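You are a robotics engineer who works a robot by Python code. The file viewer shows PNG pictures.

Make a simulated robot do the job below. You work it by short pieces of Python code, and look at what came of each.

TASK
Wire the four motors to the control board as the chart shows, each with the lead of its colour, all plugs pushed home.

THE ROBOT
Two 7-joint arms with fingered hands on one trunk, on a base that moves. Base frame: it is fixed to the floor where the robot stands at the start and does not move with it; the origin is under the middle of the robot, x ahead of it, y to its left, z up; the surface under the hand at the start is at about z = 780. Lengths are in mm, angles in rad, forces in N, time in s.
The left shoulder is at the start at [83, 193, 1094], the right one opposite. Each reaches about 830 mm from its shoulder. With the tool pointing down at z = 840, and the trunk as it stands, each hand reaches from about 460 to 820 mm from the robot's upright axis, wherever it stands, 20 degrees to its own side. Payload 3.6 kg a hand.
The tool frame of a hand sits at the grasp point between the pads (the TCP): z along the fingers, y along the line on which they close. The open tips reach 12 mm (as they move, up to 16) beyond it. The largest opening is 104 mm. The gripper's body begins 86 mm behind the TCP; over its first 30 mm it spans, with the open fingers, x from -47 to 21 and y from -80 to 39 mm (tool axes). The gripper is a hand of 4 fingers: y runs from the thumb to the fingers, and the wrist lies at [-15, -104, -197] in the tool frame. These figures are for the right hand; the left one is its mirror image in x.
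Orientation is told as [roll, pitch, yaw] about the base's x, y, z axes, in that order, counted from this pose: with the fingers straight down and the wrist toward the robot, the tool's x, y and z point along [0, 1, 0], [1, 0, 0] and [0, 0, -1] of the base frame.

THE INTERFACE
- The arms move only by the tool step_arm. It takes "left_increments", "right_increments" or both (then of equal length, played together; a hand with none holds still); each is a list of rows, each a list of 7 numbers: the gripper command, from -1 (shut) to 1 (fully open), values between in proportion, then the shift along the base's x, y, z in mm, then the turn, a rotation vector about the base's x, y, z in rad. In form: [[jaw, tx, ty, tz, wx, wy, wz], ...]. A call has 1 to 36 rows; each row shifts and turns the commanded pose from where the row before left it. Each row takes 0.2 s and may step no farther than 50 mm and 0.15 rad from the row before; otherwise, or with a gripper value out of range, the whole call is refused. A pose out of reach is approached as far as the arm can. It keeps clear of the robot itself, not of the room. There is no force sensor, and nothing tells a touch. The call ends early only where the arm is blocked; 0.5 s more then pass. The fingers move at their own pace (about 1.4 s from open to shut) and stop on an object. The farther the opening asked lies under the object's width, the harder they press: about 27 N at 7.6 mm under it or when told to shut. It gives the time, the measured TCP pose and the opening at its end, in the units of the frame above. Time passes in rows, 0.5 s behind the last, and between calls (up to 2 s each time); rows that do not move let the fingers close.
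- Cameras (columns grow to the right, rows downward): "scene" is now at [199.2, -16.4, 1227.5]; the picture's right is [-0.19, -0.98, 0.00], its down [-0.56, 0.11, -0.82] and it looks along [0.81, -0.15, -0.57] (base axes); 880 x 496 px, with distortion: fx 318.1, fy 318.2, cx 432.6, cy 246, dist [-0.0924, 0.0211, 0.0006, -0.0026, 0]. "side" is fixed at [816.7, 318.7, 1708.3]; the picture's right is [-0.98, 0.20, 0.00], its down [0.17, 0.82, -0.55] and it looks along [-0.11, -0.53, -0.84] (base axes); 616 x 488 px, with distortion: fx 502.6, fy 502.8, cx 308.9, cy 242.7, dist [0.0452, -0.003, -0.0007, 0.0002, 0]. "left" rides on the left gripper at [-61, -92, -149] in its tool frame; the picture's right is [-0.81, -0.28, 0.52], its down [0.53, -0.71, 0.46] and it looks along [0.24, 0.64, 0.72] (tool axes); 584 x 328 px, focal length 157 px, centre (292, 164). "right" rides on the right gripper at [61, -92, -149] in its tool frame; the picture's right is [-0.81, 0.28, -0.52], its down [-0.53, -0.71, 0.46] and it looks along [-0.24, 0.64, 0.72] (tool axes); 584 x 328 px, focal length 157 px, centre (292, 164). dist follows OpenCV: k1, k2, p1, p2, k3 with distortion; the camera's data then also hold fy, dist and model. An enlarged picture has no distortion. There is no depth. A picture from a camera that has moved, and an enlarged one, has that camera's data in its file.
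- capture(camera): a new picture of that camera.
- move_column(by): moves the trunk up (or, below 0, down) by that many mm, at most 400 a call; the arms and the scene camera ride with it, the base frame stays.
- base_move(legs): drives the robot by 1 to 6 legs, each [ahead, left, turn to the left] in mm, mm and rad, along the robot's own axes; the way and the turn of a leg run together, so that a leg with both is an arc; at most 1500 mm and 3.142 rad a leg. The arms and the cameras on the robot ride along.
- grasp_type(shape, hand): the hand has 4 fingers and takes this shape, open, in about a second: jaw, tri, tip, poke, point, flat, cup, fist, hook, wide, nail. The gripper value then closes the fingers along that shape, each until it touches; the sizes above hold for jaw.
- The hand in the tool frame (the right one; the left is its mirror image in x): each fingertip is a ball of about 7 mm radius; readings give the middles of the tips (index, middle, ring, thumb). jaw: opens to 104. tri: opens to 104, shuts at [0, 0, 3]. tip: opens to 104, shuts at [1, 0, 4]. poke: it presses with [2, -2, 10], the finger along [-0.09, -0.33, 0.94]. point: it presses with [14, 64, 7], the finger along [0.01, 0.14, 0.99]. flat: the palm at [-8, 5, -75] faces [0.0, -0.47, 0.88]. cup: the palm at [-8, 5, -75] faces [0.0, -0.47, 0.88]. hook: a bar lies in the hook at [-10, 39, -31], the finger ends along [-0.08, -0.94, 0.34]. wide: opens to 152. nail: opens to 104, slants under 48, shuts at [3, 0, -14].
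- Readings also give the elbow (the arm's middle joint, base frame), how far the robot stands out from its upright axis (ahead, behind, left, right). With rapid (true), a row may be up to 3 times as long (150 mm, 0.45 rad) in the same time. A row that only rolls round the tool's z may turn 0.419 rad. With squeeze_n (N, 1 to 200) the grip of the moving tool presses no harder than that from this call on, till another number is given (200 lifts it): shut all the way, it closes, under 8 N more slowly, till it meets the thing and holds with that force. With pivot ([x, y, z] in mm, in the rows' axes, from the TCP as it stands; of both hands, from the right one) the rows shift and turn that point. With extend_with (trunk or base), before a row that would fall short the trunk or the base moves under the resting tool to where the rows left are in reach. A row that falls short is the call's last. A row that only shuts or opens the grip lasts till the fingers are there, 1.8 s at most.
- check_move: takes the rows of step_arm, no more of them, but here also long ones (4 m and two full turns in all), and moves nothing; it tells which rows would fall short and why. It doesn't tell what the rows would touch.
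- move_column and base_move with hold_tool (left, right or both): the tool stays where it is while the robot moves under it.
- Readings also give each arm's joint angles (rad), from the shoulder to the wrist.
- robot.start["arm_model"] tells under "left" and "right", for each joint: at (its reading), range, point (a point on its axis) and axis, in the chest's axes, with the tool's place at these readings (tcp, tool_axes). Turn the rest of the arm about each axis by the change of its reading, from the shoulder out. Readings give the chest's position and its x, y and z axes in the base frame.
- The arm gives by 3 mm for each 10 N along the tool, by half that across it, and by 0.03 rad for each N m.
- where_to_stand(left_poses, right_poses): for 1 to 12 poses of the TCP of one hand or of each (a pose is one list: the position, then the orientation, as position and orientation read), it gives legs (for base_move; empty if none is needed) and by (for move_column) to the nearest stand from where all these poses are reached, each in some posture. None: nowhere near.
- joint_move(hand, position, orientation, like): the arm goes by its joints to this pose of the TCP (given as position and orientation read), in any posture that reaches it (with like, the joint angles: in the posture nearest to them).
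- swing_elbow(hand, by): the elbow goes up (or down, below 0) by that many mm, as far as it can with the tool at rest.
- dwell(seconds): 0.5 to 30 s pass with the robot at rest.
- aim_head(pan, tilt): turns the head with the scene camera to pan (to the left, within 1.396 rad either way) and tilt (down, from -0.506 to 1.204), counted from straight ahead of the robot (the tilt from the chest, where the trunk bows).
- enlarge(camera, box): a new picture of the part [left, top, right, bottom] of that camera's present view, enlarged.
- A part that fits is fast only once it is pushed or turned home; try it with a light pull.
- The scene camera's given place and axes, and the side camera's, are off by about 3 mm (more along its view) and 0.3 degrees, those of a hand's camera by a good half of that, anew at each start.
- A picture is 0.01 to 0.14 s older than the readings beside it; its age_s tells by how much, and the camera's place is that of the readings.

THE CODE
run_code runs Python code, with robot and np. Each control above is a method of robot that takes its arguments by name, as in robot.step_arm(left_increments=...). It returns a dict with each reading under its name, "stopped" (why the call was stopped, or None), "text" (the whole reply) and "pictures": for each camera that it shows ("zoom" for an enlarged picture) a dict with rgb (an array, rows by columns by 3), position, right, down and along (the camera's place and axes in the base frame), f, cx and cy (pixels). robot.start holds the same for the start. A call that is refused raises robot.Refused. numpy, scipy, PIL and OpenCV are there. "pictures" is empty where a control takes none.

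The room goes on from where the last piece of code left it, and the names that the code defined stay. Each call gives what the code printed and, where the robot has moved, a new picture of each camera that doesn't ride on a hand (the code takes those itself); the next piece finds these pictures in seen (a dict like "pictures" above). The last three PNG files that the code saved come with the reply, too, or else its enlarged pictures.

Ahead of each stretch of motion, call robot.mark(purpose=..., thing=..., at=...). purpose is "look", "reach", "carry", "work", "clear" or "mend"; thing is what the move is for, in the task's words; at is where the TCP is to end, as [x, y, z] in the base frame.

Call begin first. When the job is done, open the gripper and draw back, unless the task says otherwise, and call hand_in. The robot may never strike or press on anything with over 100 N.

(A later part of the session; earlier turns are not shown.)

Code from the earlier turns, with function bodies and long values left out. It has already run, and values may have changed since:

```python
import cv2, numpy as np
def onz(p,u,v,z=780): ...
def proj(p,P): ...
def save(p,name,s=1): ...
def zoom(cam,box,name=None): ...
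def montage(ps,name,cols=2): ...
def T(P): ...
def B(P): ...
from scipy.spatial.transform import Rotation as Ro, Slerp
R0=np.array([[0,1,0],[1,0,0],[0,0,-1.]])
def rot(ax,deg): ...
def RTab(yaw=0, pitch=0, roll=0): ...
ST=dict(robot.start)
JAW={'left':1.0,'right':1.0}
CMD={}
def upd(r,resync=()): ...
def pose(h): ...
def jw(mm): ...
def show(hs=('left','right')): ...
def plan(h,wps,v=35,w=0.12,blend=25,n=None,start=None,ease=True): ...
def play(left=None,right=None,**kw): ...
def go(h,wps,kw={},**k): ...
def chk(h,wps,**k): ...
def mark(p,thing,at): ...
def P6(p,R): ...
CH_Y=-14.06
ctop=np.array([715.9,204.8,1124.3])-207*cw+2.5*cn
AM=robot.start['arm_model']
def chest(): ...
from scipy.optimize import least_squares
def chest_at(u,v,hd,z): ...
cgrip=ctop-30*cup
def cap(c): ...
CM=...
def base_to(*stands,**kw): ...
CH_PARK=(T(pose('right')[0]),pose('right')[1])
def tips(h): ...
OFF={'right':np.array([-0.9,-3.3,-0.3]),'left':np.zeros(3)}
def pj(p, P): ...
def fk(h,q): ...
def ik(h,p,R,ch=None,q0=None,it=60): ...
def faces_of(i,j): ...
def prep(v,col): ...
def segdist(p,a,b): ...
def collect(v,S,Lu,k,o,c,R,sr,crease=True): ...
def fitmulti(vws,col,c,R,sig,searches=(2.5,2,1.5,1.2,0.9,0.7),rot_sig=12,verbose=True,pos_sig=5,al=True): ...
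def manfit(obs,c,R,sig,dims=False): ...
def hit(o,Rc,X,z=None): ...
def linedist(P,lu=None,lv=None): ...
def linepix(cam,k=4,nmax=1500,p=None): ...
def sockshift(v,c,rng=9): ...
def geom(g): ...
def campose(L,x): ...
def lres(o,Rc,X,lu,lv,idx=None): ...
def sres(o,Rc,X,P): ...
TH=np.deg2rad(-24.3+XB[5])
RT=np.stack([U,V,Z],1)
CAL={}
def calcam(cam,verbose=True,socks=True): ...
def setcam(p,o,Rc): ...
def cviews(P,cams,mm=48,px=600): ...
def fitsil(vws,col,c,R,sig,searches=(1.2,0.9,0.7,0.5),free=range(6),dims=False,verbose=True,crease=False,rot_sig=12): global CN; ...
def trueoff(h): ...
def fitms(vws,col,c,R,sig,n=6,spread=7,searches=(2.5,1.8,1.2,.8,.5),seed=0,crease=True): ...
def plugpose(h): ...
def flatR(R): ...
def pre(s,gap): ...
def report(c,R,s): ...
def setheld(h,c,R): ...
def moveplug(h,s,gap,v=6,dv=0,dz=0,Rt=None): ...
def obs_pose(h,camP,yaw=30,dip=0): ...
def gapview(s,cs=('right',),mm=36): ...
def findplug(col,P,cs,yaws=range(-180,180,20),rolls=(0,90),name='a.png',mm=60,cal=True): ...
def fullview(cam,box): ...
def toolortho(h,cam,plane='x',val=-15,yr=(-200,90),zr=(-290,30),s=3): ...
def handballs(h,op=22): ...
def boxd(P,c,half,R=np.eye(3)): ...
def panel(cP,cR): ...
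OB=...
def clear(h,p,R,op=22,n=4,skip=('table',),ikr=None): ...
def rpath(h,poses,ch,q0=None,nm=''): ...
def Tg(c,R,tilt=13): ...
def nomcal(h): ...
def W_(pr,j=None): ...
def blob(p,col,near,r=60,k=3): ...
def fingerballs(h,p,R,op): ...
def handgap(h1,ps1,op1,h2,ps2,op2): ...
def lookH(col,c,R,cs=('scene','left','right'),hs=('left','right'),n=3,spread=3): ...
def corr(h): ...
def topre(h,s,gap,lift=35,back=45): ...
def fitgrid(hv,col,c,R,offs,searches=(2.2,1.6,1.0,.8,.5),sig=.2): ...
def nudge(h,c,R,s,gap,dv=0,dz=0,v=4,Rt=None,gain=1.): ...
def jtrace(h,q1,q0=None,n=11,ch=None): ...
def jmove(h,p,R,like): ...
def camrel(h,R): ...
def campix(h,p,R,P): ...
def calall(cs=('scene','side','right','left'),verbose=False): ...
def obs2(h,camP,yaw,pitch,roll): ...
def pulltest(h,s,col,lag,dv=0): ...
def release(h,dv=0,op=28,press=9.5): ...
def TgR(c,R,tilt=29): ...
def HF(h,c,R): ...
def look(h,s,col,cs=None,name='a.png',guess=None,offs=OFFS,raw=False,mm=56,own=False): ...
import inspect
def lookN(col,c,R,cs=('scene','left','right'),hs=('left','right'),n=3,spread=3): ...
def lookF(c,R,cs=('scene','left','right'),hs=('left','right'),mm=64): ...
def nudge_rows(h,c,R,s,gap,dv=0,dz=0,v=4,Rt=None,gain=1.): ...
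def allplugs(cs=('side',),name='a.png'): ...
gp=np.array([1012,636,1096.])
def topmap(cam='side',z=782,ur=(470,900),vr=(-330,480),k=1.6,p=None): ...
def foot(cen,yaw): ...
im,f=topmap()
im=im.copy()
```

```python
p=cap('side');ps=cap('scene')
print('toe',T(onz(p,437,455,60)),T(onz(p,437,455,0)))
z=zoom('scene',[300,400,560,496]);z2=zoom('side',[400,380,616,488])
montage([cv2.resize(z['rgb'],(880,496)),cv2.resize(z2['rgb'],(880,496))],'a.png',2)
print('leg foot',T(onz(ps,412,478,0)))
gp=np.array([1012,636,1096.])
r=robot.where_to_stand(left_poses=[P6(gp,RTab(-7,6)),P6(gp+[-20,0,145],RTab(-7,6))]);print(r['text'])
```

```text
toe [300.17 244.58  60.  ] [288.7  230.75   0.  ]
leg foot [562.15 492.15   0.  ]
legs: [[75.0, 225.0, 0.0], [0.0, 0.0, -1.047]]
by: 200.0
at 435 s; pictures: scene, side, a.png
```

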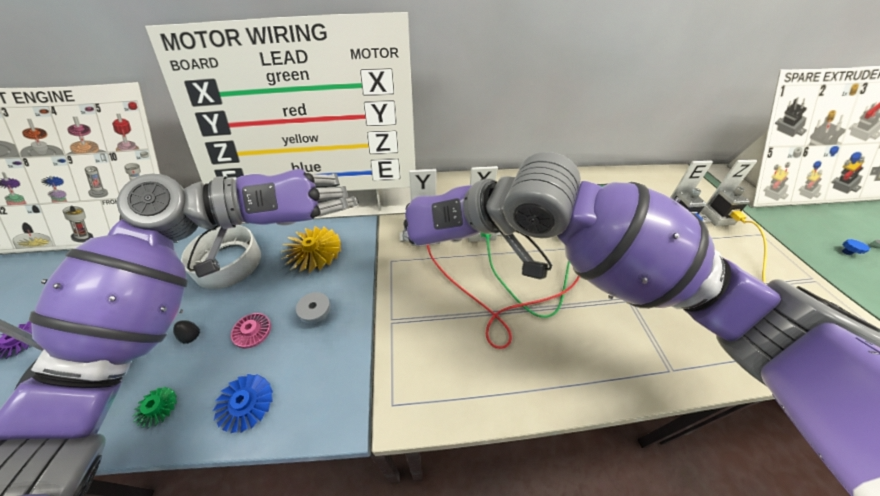

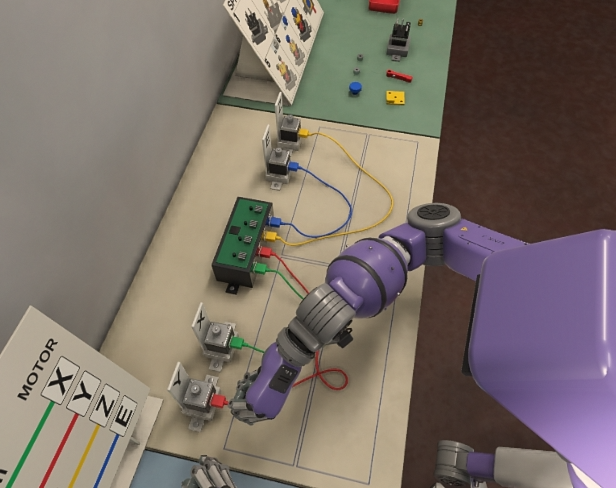

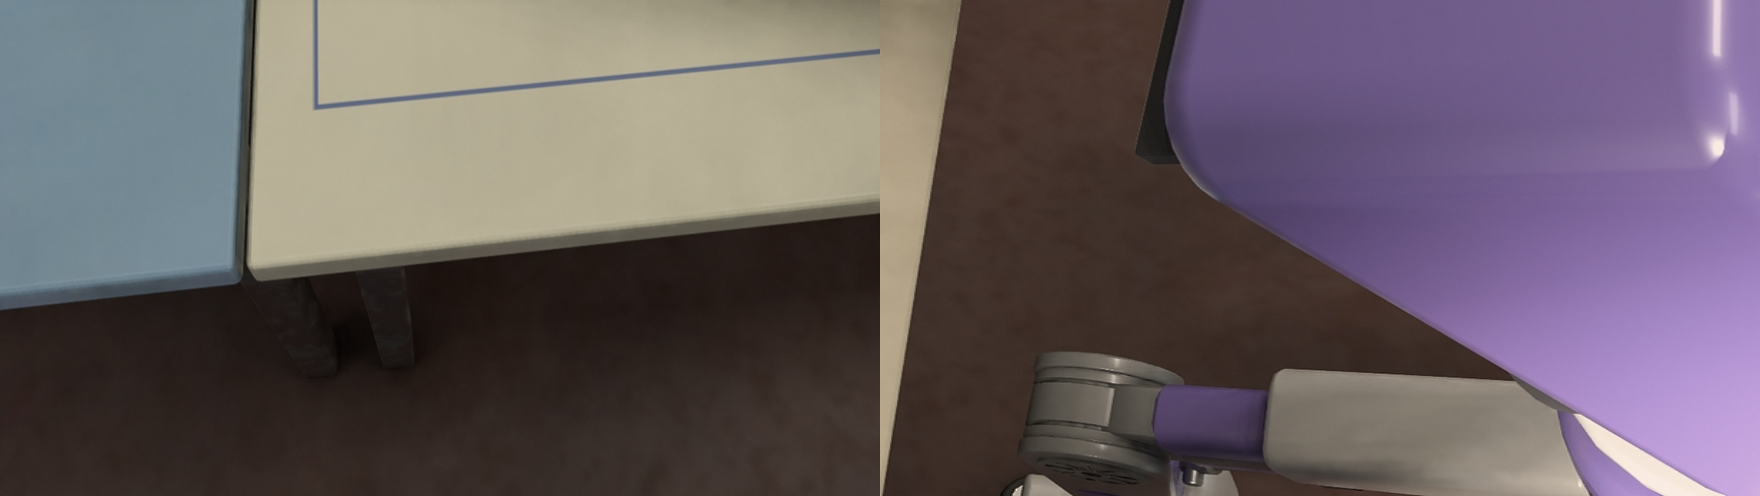

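```python
OB['chart']=panel(np.array([932.6,635.9,780.]),np.eye(3))
pl=(np.array([820,745,1040.]),RTab(5,6))
pr=(np.array([690,235,1000.]),RT@rot([0,0,1],15)@RT.T@CMD['right'][1])
rpath('left',[(T(CMD['left'][0]),CMD['left'][1]),pl],chest())
rpath('right',[(T(CMD['right'][0]),CMD['right'][1]),(np.array([745,400,930.]),CMD['right'][1]),pr],chest())
chk('left',[(*pl,None)])
print(clear('left',*pl,op=104))
ch=chest_at(297,470,-12,1253)
rpath('left',[(np.array([950,640,1190.]),RTab(-7,6)),(gp+[6,0,55],RTab(-7,6)),(gp,RTab(-7,6)),(gp+[-5,0,145],RTab(-7,6)),(np.array([790,590,1245.]),RTab(-13,6))],ch,q0=ik('left',*pl)['q'])
```

```text
0 [803. 546. 918.] err 0.0 marg 0.84 [ 1.11  0.54 -0.23  1.65  1.82 -1.16 -1.85] elb [464. 799. 874.] wr [726. 745. 985.] [(20, 'blue_items'), (62, 'rod')]
 1 [ 820.  745. 1040.] err 0.0 marg 0.45 [ 2.28  0.94 -1.26  1.53  1.3  -1.56  0.63] elb [ 504.  879. 1128.] wr [ 736.  753. 1247.] [(128, 'chart'), (193, 'blue_items')]
 0 [784. 414. 865.] err 0.0 marg 0.51 [ 1.47  0.71 -0.97  2.    0.96 -0.93 -0.8 ] elb [508.  71. 947.] wr [ 664.  304. 1019.] [(46, 'motY'), (75, 'motX')]
 1 [745. 400. 930.] err 0.0 marg 0.32 [ 1.63  0.84 -0.99  2.2   1.06 -1.01 -0.64] elb [506.  42. 993.] wr [ 626.  290. 1084.] [(110, 'motY'), (119, 'motX')]
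 2 [ 690.  235. 1000.] err 0.0 marg 0.4 [ 1.37  1.39 -0.5   2.11  2.07 -1.05 -1.56] elb [ 370.  -47. 1061.] wr [ 603.   97. 1154.] [(195, 'board'), (198, 'cbbX')]
every row is in reach
left fingertips at the last pose, as now bent (base frame): [[1070.0, 339.0, 1034.0], [1057.0, 353.0, 1087.0], [1060.0, 369.0, 1095.0], [1034.0, 352.0, 1039.0]]
[(87, 'chart'), (179, 'wall'), (183, 'chartbase'), (189, 'blue_items')]
 0 [ 950.  640. 1190.] err 0.0 marg 0.54 [ 2.1   0.85 -1.38  1.31  1.33 -1.47  0.53] elb [ 643.  814. 1295.] wr [ 869.  665. 1397.] [(69, 'chart'), (90, 'wall')]
 1 [1018.  636. 1151.] err 0.0 marg 0.66 [ 2.01  0.64 -1.32  0.88  1.27 -1.34  0.32] elb [ 674.  754. 1280.] wr [ 937.  661. 1358.] [(16, 'chart'), (22, 'wall')]
 2 [1012.  636. 1096.] err 0.0 marg 0.74 [ 1.89  0.7  -1.31  1.01  1.22 -1.27  0.39] elb [ 669.  772. 1249.] wr [ 931.  661. 1303.] [(3, 'chart'), (28, 'wall')]
 3 [1007.  636. 1241.] err 0.0 marg 0.52 [ 2.18  0.56 -1.29  0.73  1.28 -1.49  0.23] elb [ 672.  731. 1328.] wr [ 926.  661. 1448.] [(33, 'wall'), (102, 'chart')]
 4 [ 790.  590. 1245.] err 0.0 marg 0.35 [ 2.33  1.02 -1.39  1.93  1.54 -1.65  0.89] elb [ 599.  859. 1327.] wr [ 712.  623. 1452.] [(227, 'chart'), (247, 'wall')]
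at 435 s; pictures: scene, side
```

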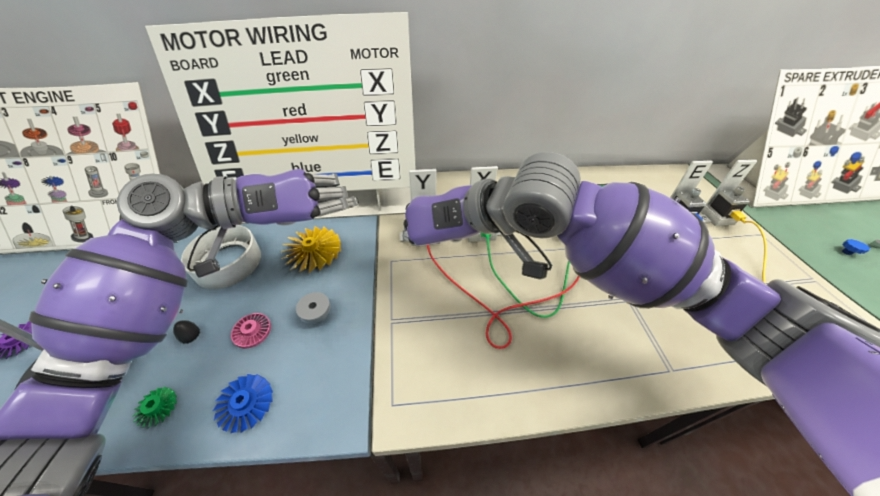

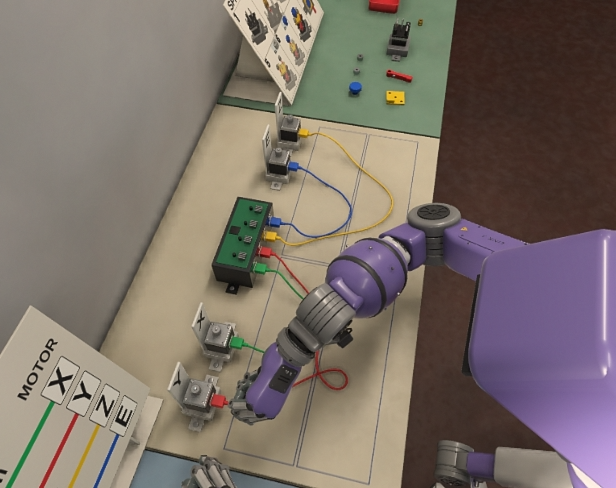

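```python
p0,R0_=T(CMD['left'][0]),CMD['left'][1]
mid=(np.array([800,590,1000.]),Slerp([0,1],Ro.from_matrix([R0_,pl[1]]))(0.35).as_matrix())
L=plan('left',[(*mid,None),(*pl,jw(50))],v=30,w=0.125,blend=40)
p,Rc=CMD['left'];q=None;mn=999
for r_ in L:
    p=p+r_[1:4];Rc=Ro.from_rotvec(r_[4:]).as_matrix()@Rc;k=ik('left',T(p),Rc,None,q,it=15);q=k['q']
    cl=clear('left',T(p),Rc,op=50,ikr=k,n=2);mn=min(mn,cl[0][0]);print(T(p).round(),k['elbow'].round(),k['wrist'].round(),cl)
Rr=plan('right',[(np.array([745,400,935.]),None,None),(np.array([695,250,990.]),pr[1],1.0)],v=25,blend=40)
print(len(L),len(Rr),mn)
if mn>=15:
    mark('reach','chart',[1012,636,1096])
    play(left=L,right=Rr);show()
```

```text
[802. 548. 921.] [461. 808. 880.] [722. 745. 989.] [(25, 'blue_items'), (59, 'rod')]
[802. 553. 931.] [458. 814. 881.] [ 711.  744. 1002.] [(33, 'blue_items'), (58, 'rod')]
[802. 560. 944.] [454. 824. 888.] [ 698.  743. 1020.] [(45, 'blue_items'), (58, 'rod')]
[801. 567. 957.] [453. 835. 897.] [ 686.  740. 1039.] [(58, 'blue_items'), (61, 'rod')]
[801. 574. 970.] [454. 845. 908.] [ 676.  737. 1058.] [(66, 'rod'), (72, 'blue_items')]
[801. 581. 983.] [457. 853. 921.] [ 667.  733. 1079.] [(74, 'rod'), (87, 'blue_items')]
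[801. 590. 994.] [461. 860. 933.] [ 660.  729. 1098.] [(83, 'rod'), (103, 'blue_items')]
[ 801.  600. 1001.] [465. 866. 946.] [ 656.  727. 1114.] [(90, 'rod'), (117, 'blue_items')]
[ 803.  613. 1006.] [469. 871. 959.] [ 654.  727. 1128.] [(95, 'rod'), (130, 'blue_items')]
[ 805.  626. 1009.] [472. 877. 973.] [ 654.  727. 1140.] [(101, 'rod'), (143, 'blue_items')]
[ 806.  639. 1013.] [475. 881. 988.] [ 657.  728. 1153.] [(109, 'rod'), (144, 'chart')]
[ 808.  652. 1016.] [ 479.  885. 1005.] [ 661.  728. 1166.] [(118, 'rod'), (140, 'chart')]
[ 810.  666. 1019.] [ 483.  888. 1022.] [ 667.  729. 1179.] [(128, 'rod'), (137, 'chart')]
[ 811.  679. 1023.] [ 486.  890. 1040.] [ 674.  731. 1192.] [(134, 'chart'), (139, 'rod')]
[ 813.  692. 1026.] [ 490.  890. 1057.] [ 684.  733. 1204.] [(129, 'chart'), (151, 'rod')]
[ 815.  705. 1030.] [ 494.  889. 1074.] [ 695.  736. 1216.] [(125, 'chart'), (163, 'rod')]
[ 817.  719. 1033.] [ 498.  887. 1090.] [ 707.  741. 1227.] [(122, 'chart'), (175, 'rod')]
[ 818.  732. 1037.] [ 502.  883. 1106.] [ 721.  746. 1237.] [(118, 'chart'), (187, 'rod')]
[ 820.  742. 1039.] [ 505.  879. 1118.] [ 732.  751. 1245.] [(115, 'chart'), (191, 'blue_items')]
[ 820.  745. 1040.] [ 506.  878. 1124.] [ 736.  753. 1247.] [(114, 'chart'), (192, 'blue_items')]
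20 12 25
left T [ 820.8   746.04 1039.4 ] rpy [0.11 5.73 5.1 ] w 48.2 err [ 0.8   1.04 -0.6 ] [ 0.14 -0.26  0.09] elbow [ 534.77  843.57 1059.  ] q [ 1.9   0.76 -0.63  1.52  0.95 -1.85  0.48]
right T [697.63 251.75 990.2 ] rpy [-44.18   0.8  108.57] w 93.8 err [2.63 1.75 0.2 ] [-0.04 -0.28 -0.03] elbow [ 382.71  -42.09 1055.2 ] q [ 1.44  1.34 -0.6   2.12  2.   -1.02 -1.51]
base [219.51 447.24] 0.17 chest [ 283.1   450.08 1104.1 ] t 439.2
at 439 s; pictures: scene, side
```

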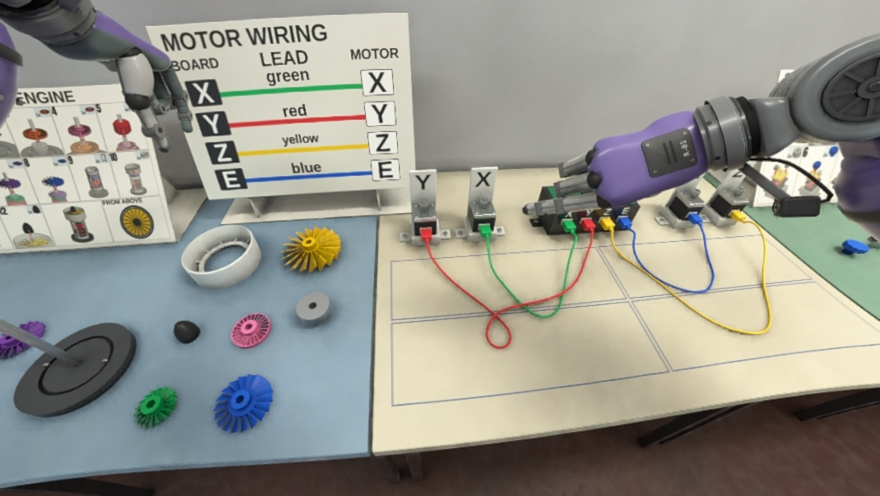

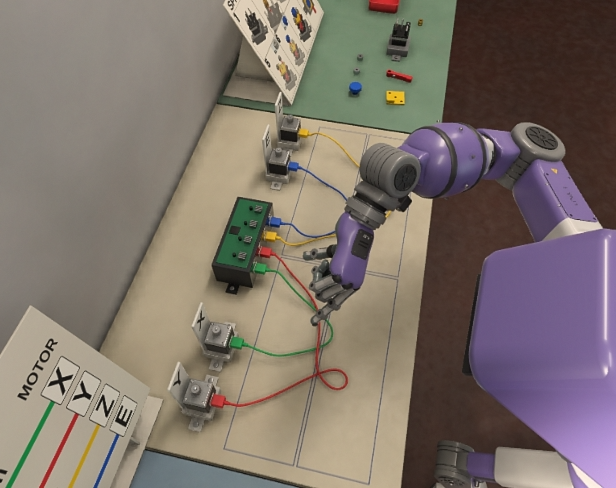

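```python
calall(('scene',))
zc=fullview('scene',[120,0,440,240])
save(zc,'a.png')
cP=np.array([932.6,635.9,780.]);cR=np.eye(3)
print(zc['rgb'].shape)
for k_,m in CM.items(): print(k_,pj(zc,[cP+cR@np.array(m,float)])[0].round(1))
# cable map from the calibrated scene camera
zt=fullview('scene',[400,190,800,400])
def topmap2(v,z=782,ur=(480,860),vr=(-330,460),k=1.6):
    U,V=np.meshgrid(np.arange(ur[1],ur[0],-1/k),np.arange(vr[1],vr[0],-1/k),indexing='ij')
    Pt=np.stack([U.ravel(),V.ravel(),np.full(U.size,z)],1)
    q=pj(v,Pt)[0].reshape(U.shape+(2,)).astype(np.float32)
    return cv2.remap(np.ascontiguousarray(v['rgb']),q[...,0],q[...,1],cv2.INTER_CUBIC),(lambda u,v_:(int((vr[1]-v_)*k),int((ur[1]-u)*k)))
im,f=topmap2(zt);im=im.copy();im0=im.copy()
for u in range(500,860,50): cv2.line(im,f(u,460),f(u,-330),(90,90,90),1);cv2.putText(im,str(u),f(u,458),0,0.45,(0,0,0),1)
for v in range(-300,460,50): cv2.line(im,f(860,v),f(480,v),(90,90,90),1);cv2.putText(im,str(v),f(850,v),0,0.45,(0,0,0),1)
for cen,yaw,colr in(((641,10),-14,(255,0,255)),((609,-2),-4,(0,120,255))):
    cv2.polylines(im,[np.array([f(*x) for x in foot(cen,yaw)])],True,colr,2)
save(dict(rgb=im),'b.png')
```

```text
(497, 880, 3)
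TL [[175.4  67.7]]
TR [[704.7  59. ]]
BL [[321.4 421.4]]
BR [[722.6 399.6]]
FL [[345.3 468.5]]
FR [[724.8 445.9]]
KL [[384.8 400.4]]
KR [[718.9 382.9]]
at 446 s; pictures: a.png, b.png
```

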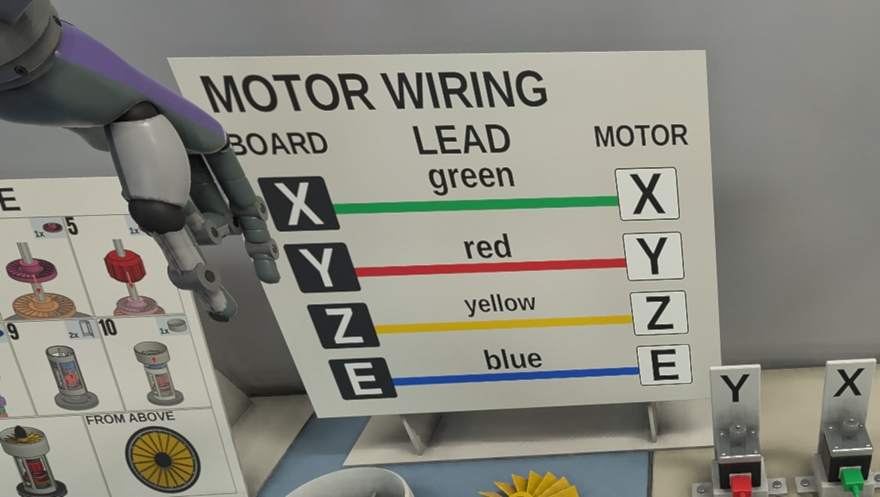

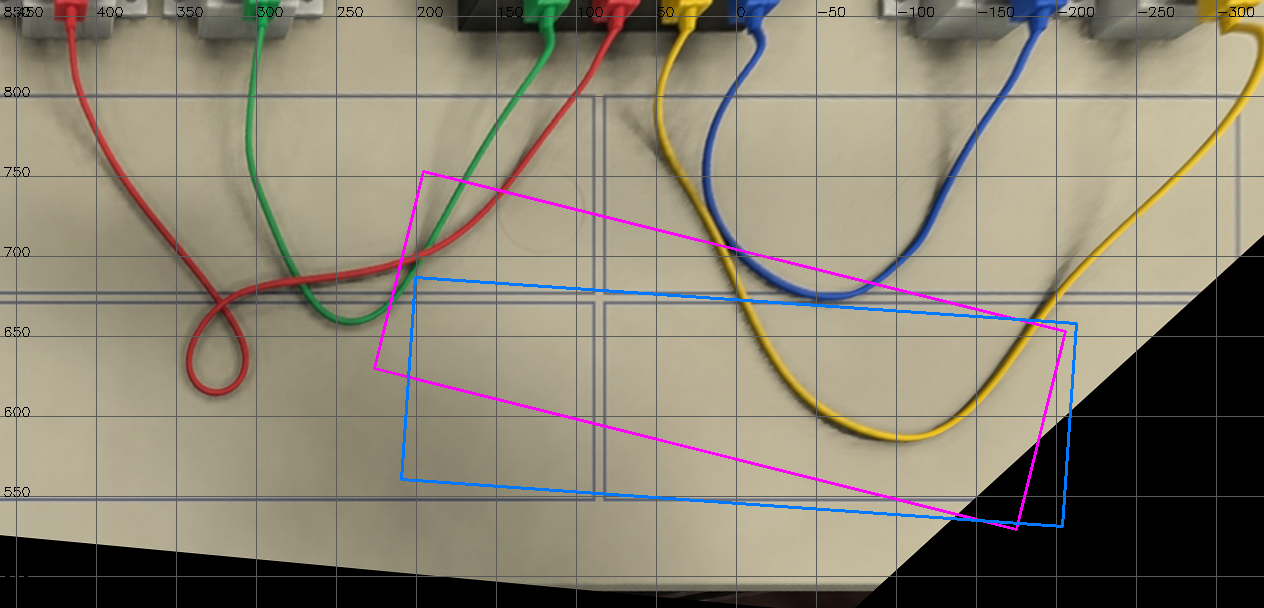

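```python
upd(robot.grasp_type(shape='jaw',hand='left'));JAW['left']=1.0
upd(robot.move_column(by=150),('left','right'))
show()
b=ST['robot x, y, heading'];bT=T([b[0],b[1],0]);rl=T(pose('left')[0])-bT
print('left after base',np.array([297,470,0])+rot([0,0,1],-12)@rl)
```

```text
left T [ 821.4   746.41 1188.4 ] rpy [0.11 5.9  5.1 ] w 97.5 err [0. 0. 0.] [0. 0. 0.] elbow [ 527.93  807.97 1201.5 ] q [ 1.65  0.59 -0.48  1.34  0.73 -1.86  0.32]
right T [ 698.12  250.66 1137.5 ] rpy [-44.     0.57 108.69] w 93.8 err [0. 0. 0.] [0. 0. 0.] elbow [ 393.25   -9.1  1141.4 ] q [ 1.06  1.05 -0.32  1.99  1.8  -1.28 -1.48]
base [219.51 447.24] 0.17 chest [ 246.18  450.31 1253.6 ] t 451.9
left after base [ 947.94  637.49 1188.4 ]
at 452 s; pictures: scene, side
```

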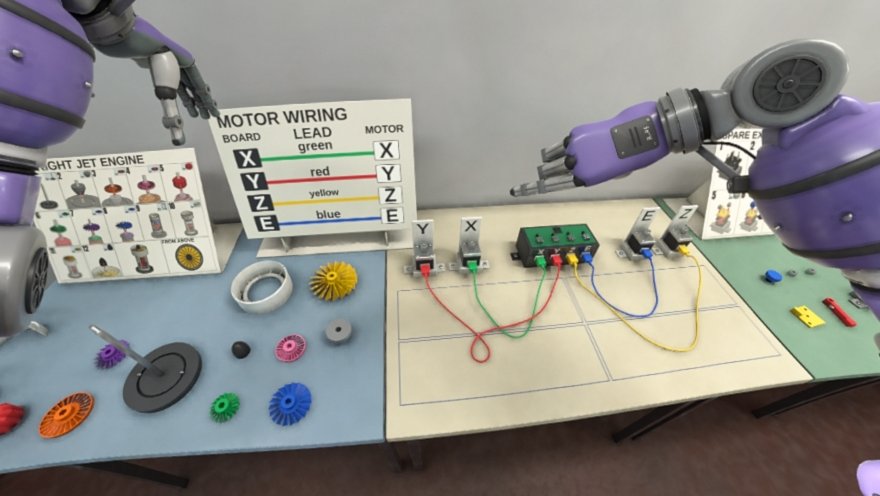

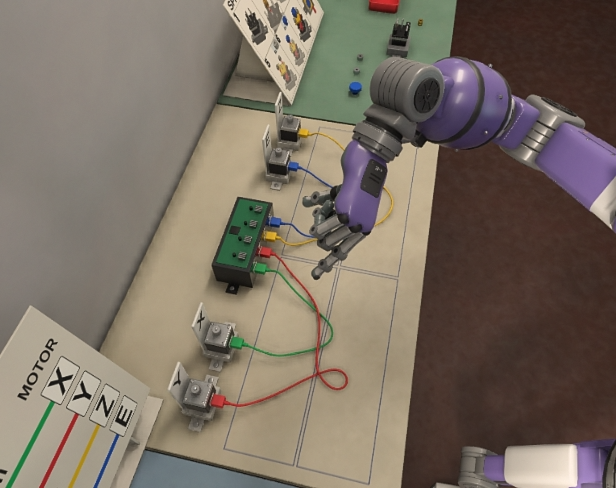

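```python
calall(('scene','side'))
zc2=fullview('scene',[180,80,440,280])
zs=fullview('side',[0,290,200,488])
montage([zc2['rgb']],'a.png',1);save(zs,'b.png')
for k_,m in CM.items(): print(k_,pj(zc2,[cP+cR@np.array(m,float)])[0].round(1),pj(zs,[cP+cR@np.array(m,float)])[0].round(1))
print(zc2['rgb'].shape,zs['rgb'].shape)
```

```text
TL [[194.9  90. ]] [[-529.2 1128.2]]
TR [[693.1  72.2]] [[89.6 45. ]]
BL [[308.4 400.6]] [[  74.2 1016.9]]
BR [[709.6 375.5]] [[378.8 245.5]]
FL [[328.2 444.2]] [[136.  999.5]]
FR [[711.8 418.6]] [[410.3 271.6]]
KL [[360.1 365.9]] [[-67.4 935.1]]
KR [[705.5 345.1]] [[250.3 234.2]]
(497, 880, 3) (488, 616, 3)
at 459 s; pictures: a.png, b.png
```

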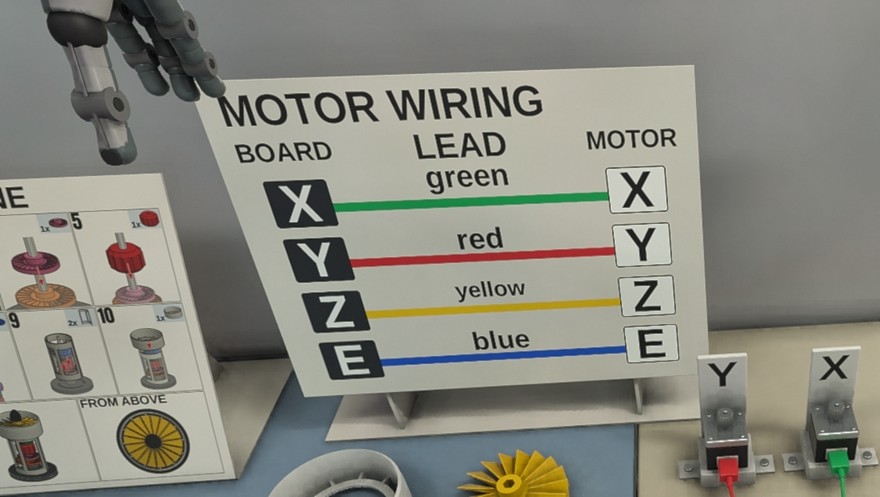

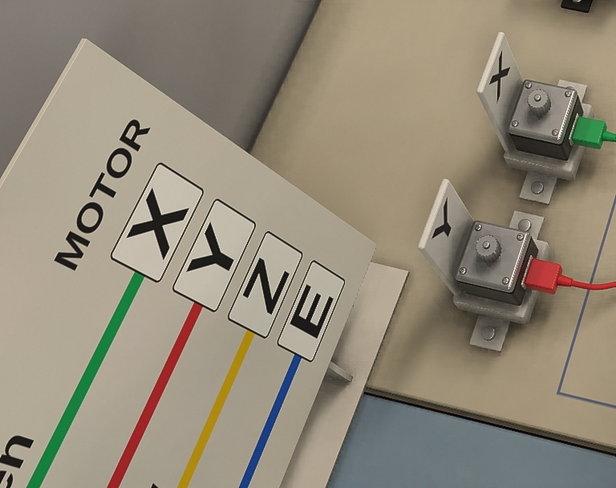

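```python
def tri2(obs,x0):
    s=least_squares(lambda x:np.concatenate([pj(v,[x])[0][0]-[a,b] for v,a,b in obs]),np.array(x0,float));return s.x,s.fun.round(1)
def onz2(v,a,b,z,x0=(800,0)):
    s=least_squares(lambda x:pj(v,[np.r_[x,z]])[0][0]-[a,b],np.array(x0,float));return np.r_[s.x,z]
TRp=tri2([(zc,706,50),(zc2,694,65),(zs,86,39)],[1020,430,1125]);print('TR',TRp)
print('TL',onz2(zc,166,57,TRp[0][2],(1020,840)))
print('FL',tri2([(zc,342,464),(zc2,325,440)],[930,840,783]),onz2(zc2,325,440,783,(930,840)),'FR',onz2(zs,409,270,783,(930,430)))
print('BL',tri2([(zc,317,418),(zc2,305,397)],[940,840,840]))
ps0=robot.start['pictures']['side'];print(ps0.keys())
import PIL.Image as PI
PI.fromarray(ps0['rgb']).resize((1848,1464),PI.BICUBIC).crop((600,300,1500,1100)).save('a.png')
```

```text
TR (array([1020.16,  427.96, 1130.25]), array([-0.6,  0.1, -0.2,  0.3,  0.1, -0.5]))
TL [1026.82  849.35 1130.25]
FL (array([934.43, 844.76, 787.96]), array([-0.1,  0.1,  0.1, -0.1])) [939.2  848.18 783.  ] FR [933.99 428.01 783.  ]
BL (array([941.71, 844.86, 844.75]), array([ 0.3, -0.3, -0.3,  0.3]))
dict_keys(['position', 'right', 'down', 'along', 'f', 'cx', 'cy', 'fy', 'dist', 'model', 'age_s', 'rgb'])
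at 459 s; pictures: a.png
```

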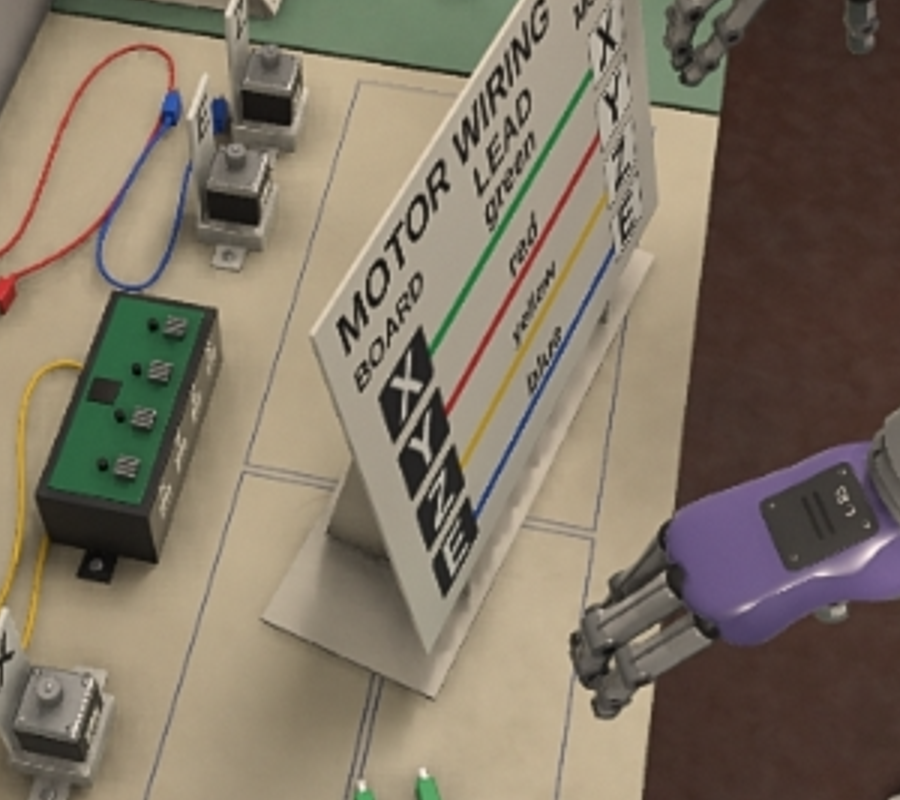

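```python
v0=setcam(ps0,*CAL['side'][:2])
def onz3(v,a,b,z,x0=(650,0)):
    s=least_squares(lambda x:proj(v,B(np.r_[x,z]))[0]-[a,b],np.array(x0,float));return np.r_[s.x,z]
cv=lambda x,y:((600+x+.5)/3-.5,(300+y+.5)/3-.5)
O={k:onz3(v0,*cv(*xy),z) for k,xy,z in(('KL',(262,619),783),('FL',(433,696),783),('FR',(654,256),783),('TL',(315,334),1130.2),('BL',(428,652),842))}
for k in O: print(k,O[k].round(1))
d=O['FL']-O['FR'];print('width',np.linalg.norm(d),'yaw',np.rad2deg(np.arctan2(-d[0],d[1])),'depth',np.linalg.norm(O['KL']-O['FL']))
fm=(O['FL']+O['FR'])/2;print('front mid',fm,'centre',fm+(O['KL']-O['FL'])/2)
```

```text
KL [760.1 199.  783. ]
FL [637.  228.5 783. ]
FR [ 534.4 -175.2  783. ]
TL [ 718.2  208.3 1130.2]
BL [644.1 225.7 842. ]
width 416.55864925562986 yaw -14.266089045752938 depth 126.50258270711942
front mid [585.72  26.66 783.  ] centre [647.22  11.91 783.  ]
at 459 s; pictures: none, as the robot has not moved
```

```python
CM2={'TL':[86.8,208.3,350.2],'TR':[86.8,-208.3,350.2],'BL':[7.5,208.3,62],'BR':[7.5,-208.3,62],'FL':[0,208.3,3],'FR':[0,-208.3,3],'KL':[126.5,208.3,3],'KR':[126.5,-208.3,3]}
top=np.array([1024.5,638,1130.2]);gp=top+np.array([-8,0,-29.5])
mark('reach','chart',gp)
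base_to((297,470,-12))
show()
Rg=RTab(-7,8)
chk('left',[(top+[3,0,38],Rg,None),(gp,Rg,None)])
```

```text
STOPPED: stopped in leg 1: the robot was blocked (the scanner: something stands in the base's way); the commanded pose is now the measured one
left T [ 933.43  649.87 1189.6 ] rpy [ 0.11  5.73 -5.79] w 97.5 err [0. 0. 0.] [0. 0. 0.] elbow [ 658.51  763.22 1201.5 ] q [ 1.65  0.59 -0.48  1.34  0.73 -1.86  0.32]
right T [ 720.04  184.32 1138.4 ] rpy [-44.18   0.69  98.09] w 93.8 err [0. 0. 0.] [0. 0. 0.] elbow [ 373.8   -15.83 1140.8 ] q [ 1.06  1.05 -0.32  2.    1.8  -1.28 -1.47]
base [285.74 468.9 ] -10.49 chest [ 314.57  464.94 1253.3 ] t 463.1
every row is in reach
left fingertips at the last pose, as now bent (base frame): [[1234.0, 132.0, 1090.0], [1244.0, 146.0, 1089.0], [1253.0, 159.0, 1093.0], [1138.0, 197.0, 1108.0]]
at 463 s; pictures: scene, side
```

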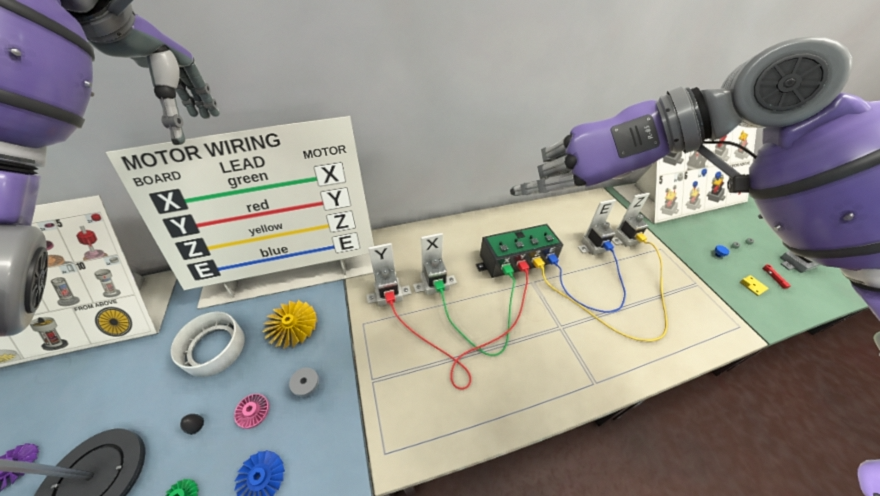

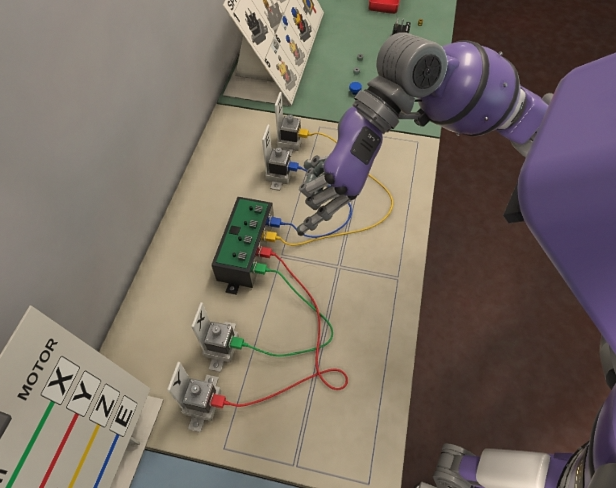

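```python
r=chk('left',[(top+[3,0,38],Rg,None),(gp,Rg,None),(gp+[-5,0,145],Rg,None),(np.array([800,590,1245.]),RTab(-11,8),None)])
print(clear('left',top+[3,0,38],Rg,op=50),clear('left',gp,Rg,op=50))
if 'every row is in reach' in r['text']:
    go('left',[(top+[-40,5,55],Rg,jw(50)),(top+[3,0,32],Rg,None)],v=25,blend=20)
    show(('left',))
    nomcal('left');calall(('scene',))
    hv=cviews(top,('left','scene','side'),mm=200)
    bl=tips('left')+OFF['left'];ims=[]
    for v in hv:
        im=v['rgb'].copy()
        q,z_=pj(v,np.vstack([bl,top,top+[0.9,60,0],top+[-0.9,-60,0]]))
        for i,(a,zz) in enumerate(zip(q,z_)): cv2.circle(im,tuple(int(x) for x in a),int(v['f']*(7 if i<4 else 1.5)/zz),(0,255,255) if i<4 else (255,0,255),1)
        ims.append(im)
    montage(ims,'a.png',3);print(bl-top)
```

```text
every row is in reach
left fingertips at the last pose, as now bent (base frame): [[1015.0, 173.0, 1234.0], [1025.0, 187.0, 1233.0], [1035.0, 200.0, 1237.0], [923.0, 245.0, 1253.0]]
[(-2, 'wall'), (40, 'chart'), (306, 'chartbase'), (337, 'labY')] [(9, 'wall'), (10, 'chart'), (239, 'chartbase'), (273, 'blue_items')]
left T [1027.74  637.2  1163.5 ] rpy [-0.17  8.31 -6.99] w 48.7 err [ 0.24 -0.8   1.3 ] [-0.13  0.33  0.03] elbow [ 678.27  672.58 1287.2 ] q [ 1.98  0.3  -0.59  0.38  0.63 -1.45 -0.02]
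base [285.65 468.86] -10.49 chest [ 314.22  465.   1253.3 ] t 467.4
[[ 35.3  -10.98  22.38]
 [ 36.04   5.75  22.42]
 [ 39.18  22.2   25.94]
 [-28.66   3.31  32.49]]
at 474 s; pictures: scene, side, a.png
```

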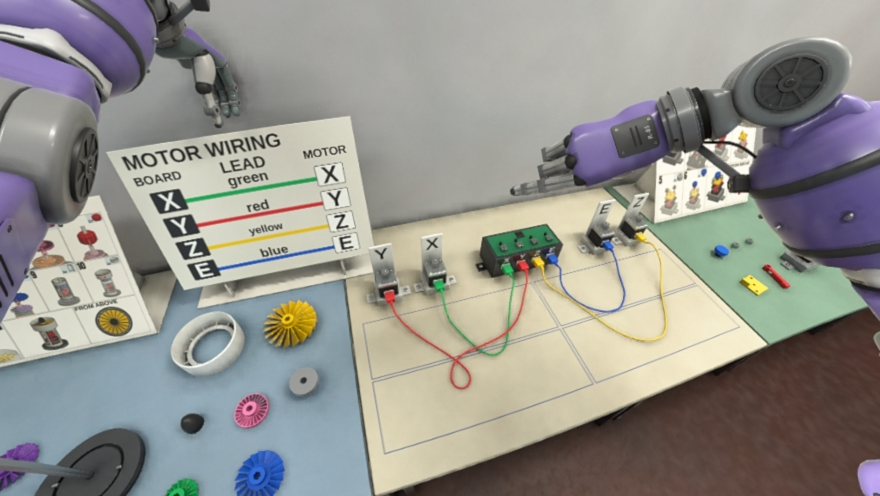

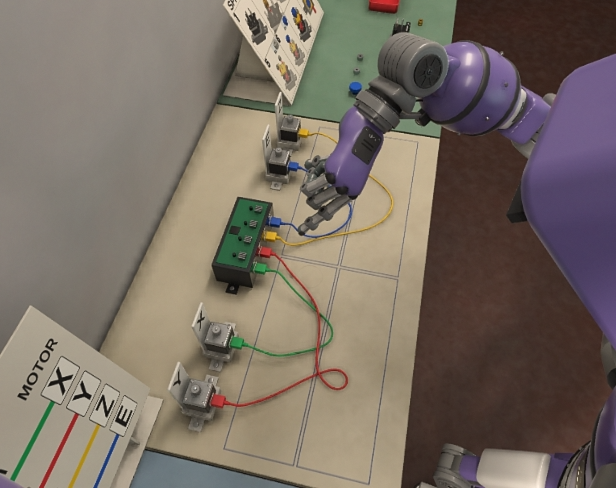

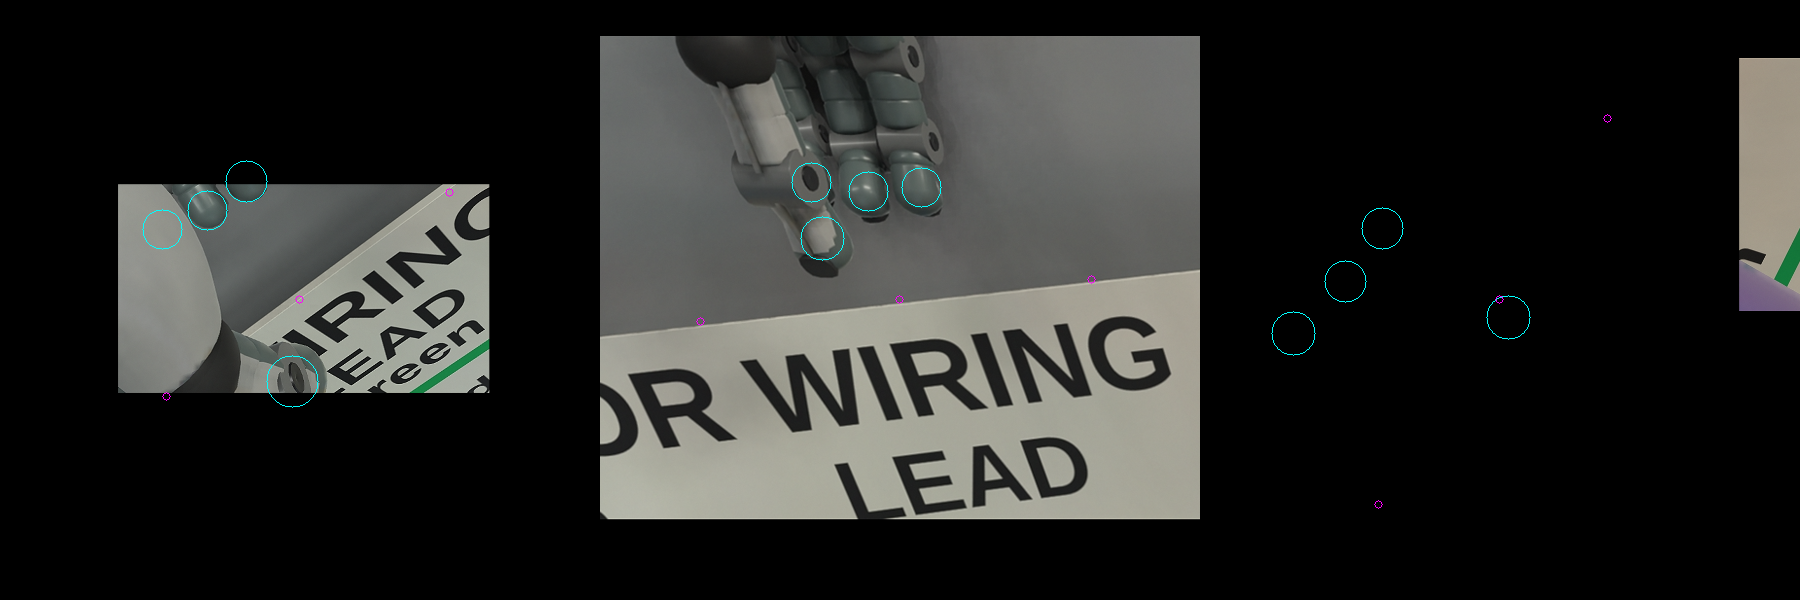

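```python
go('left',[(gp+[0,0,2.5],Rg,jw(40))],v=14)
play(left=[[-1,0,0,0,0,0,0]],squeeze_n=200)
show(('left',));print(ST['left_fingertips'])
calall(('scene',))
zc3=fullview('scene',[80,80,400,330]);save(zc3,'a.png')
cP=np.array([936.6,638,780.]);cR=rot([0,0,1],-0.8)
for k_,m in CM2.items(): print(k_,pj(zc3,[cP+cR@np.array(m,float)])[0].round(1))
```

```text
left T [1018.1  637.7 1102.3] rpy [-0.23  8.14 -7.11] w 0.1 err [ 1.6 -0.3 -0.9] [-0.21  0.16 -0.08] elbow [ 677.54  706.77 1214.5 ] q [ 1.73  0.41 -0.55  0.75  0.64 -1.5   0.1 ]
base [285.74 468.9 ] -10.49 chest [ 314.85  465.06 1253.2 ] t 480.1
[[-6.2, 4.0, 4.4], [10.3, 3.6, 1.7], [27.7, 0.0, 0.2], [-1.0, -8.3, 1.8]]
TL [[181.3 143.7]]
TR [[667.1  91.2]]
BL [[348.2 413.7]]
BR [[715.  343.7]]
FL [[375.1 448.1]]
FR [[721.5 378. ]]
KL [[399.4 370.6]]
KR [[708.9 314.5]]
at 485 s; pictures: scene, side, a.png
```

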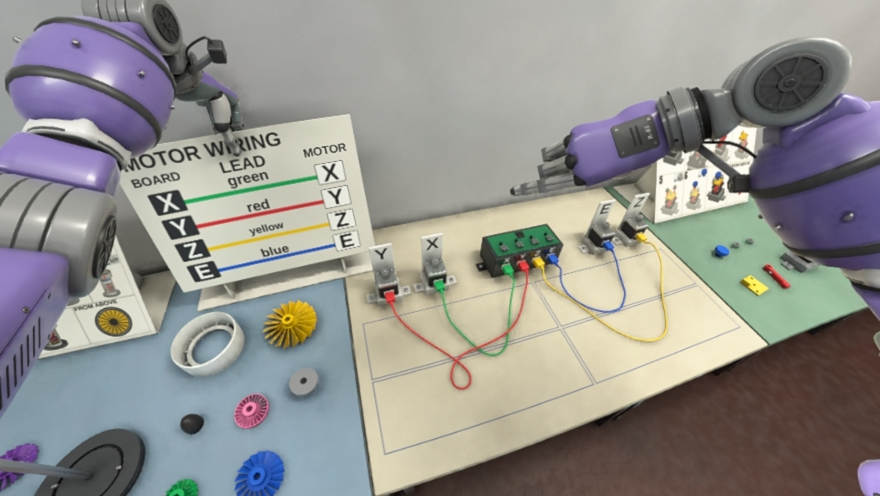

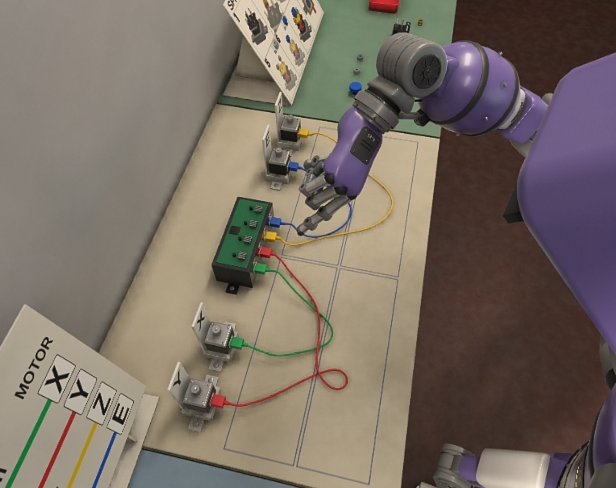

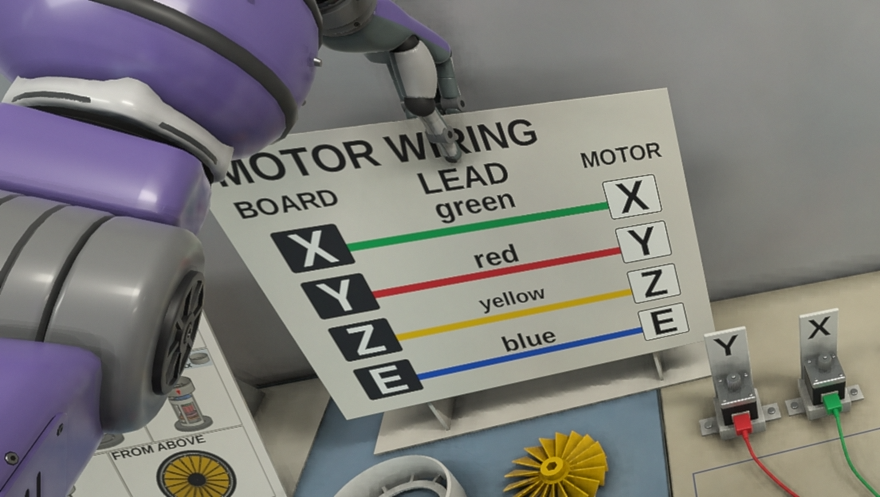

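```python
mark('carry','chart',[641,2,1105])
p0=T(CMD['left'][0])
go('left',[(p0+[-2,0,40],None,None),(p0+[-14,0,150],None,None)],v=13,blend=20)
show(('left',));print(ST['left_fingertips'])
calall(('scene','side'))
zc3=fullview('scene',[60,0,400,300]);save(zc3,'a.png')
zs=fullview('side',[0,250,240,488]);save(zs,'b.png')
cP=np.array([936.6-14,638,780.+150]);cR=rot([0,0,1],1)
for k_,m in CM2.items(): print(k_,pj(zc3,[cP+cR@np.array(m,float)])[0].round(1),pj(zs,[cP+cR@np.array(m,float)])[0].round(1))
```

```text
left T [1003.11  637.89 1252.6 ] rpy [-0.23  8.02 -6.99] w 0.0 err [ 0.61 -0.11 -0.6 ] [-0.22  0.05  0.04] elbow [ 667.5   665.57 1343.  ] q [ 2.16  0.28 -0.57  0.33  0.59 -1.58 -0.04]
base [285.74 468.9 ] -10.49 chest [ 314.89  464.97 1253.3 ] t 488.5
[[-5.9, 3.1, 3.9], [10.7, 2.5, 2.1], [26.5, -0.1, 0.0], [-1.5, -8.9, 1.8]]
TL [[65.8 88.6]] [[-896.3 1221.3]]
TR [[603.5  58.5]] [[-58.5 -12.4]]
BL [[285.8 410.5]] [[ -56.1 1009.5]]
BR [[660.1 343.1]] [[268.7 225. ]]
FL [[318.6 449.4]] [[ 16.6 983.1]]
FR [[667.4 380.8]] [[301.2 254.1]]
KL [[348.8 381. ]] [[-189.   921.3]]
KR [[654.2 328.1]] [[147.2 222. ]]
at 494 s; pictures: scene, side, a.png, b.png
```

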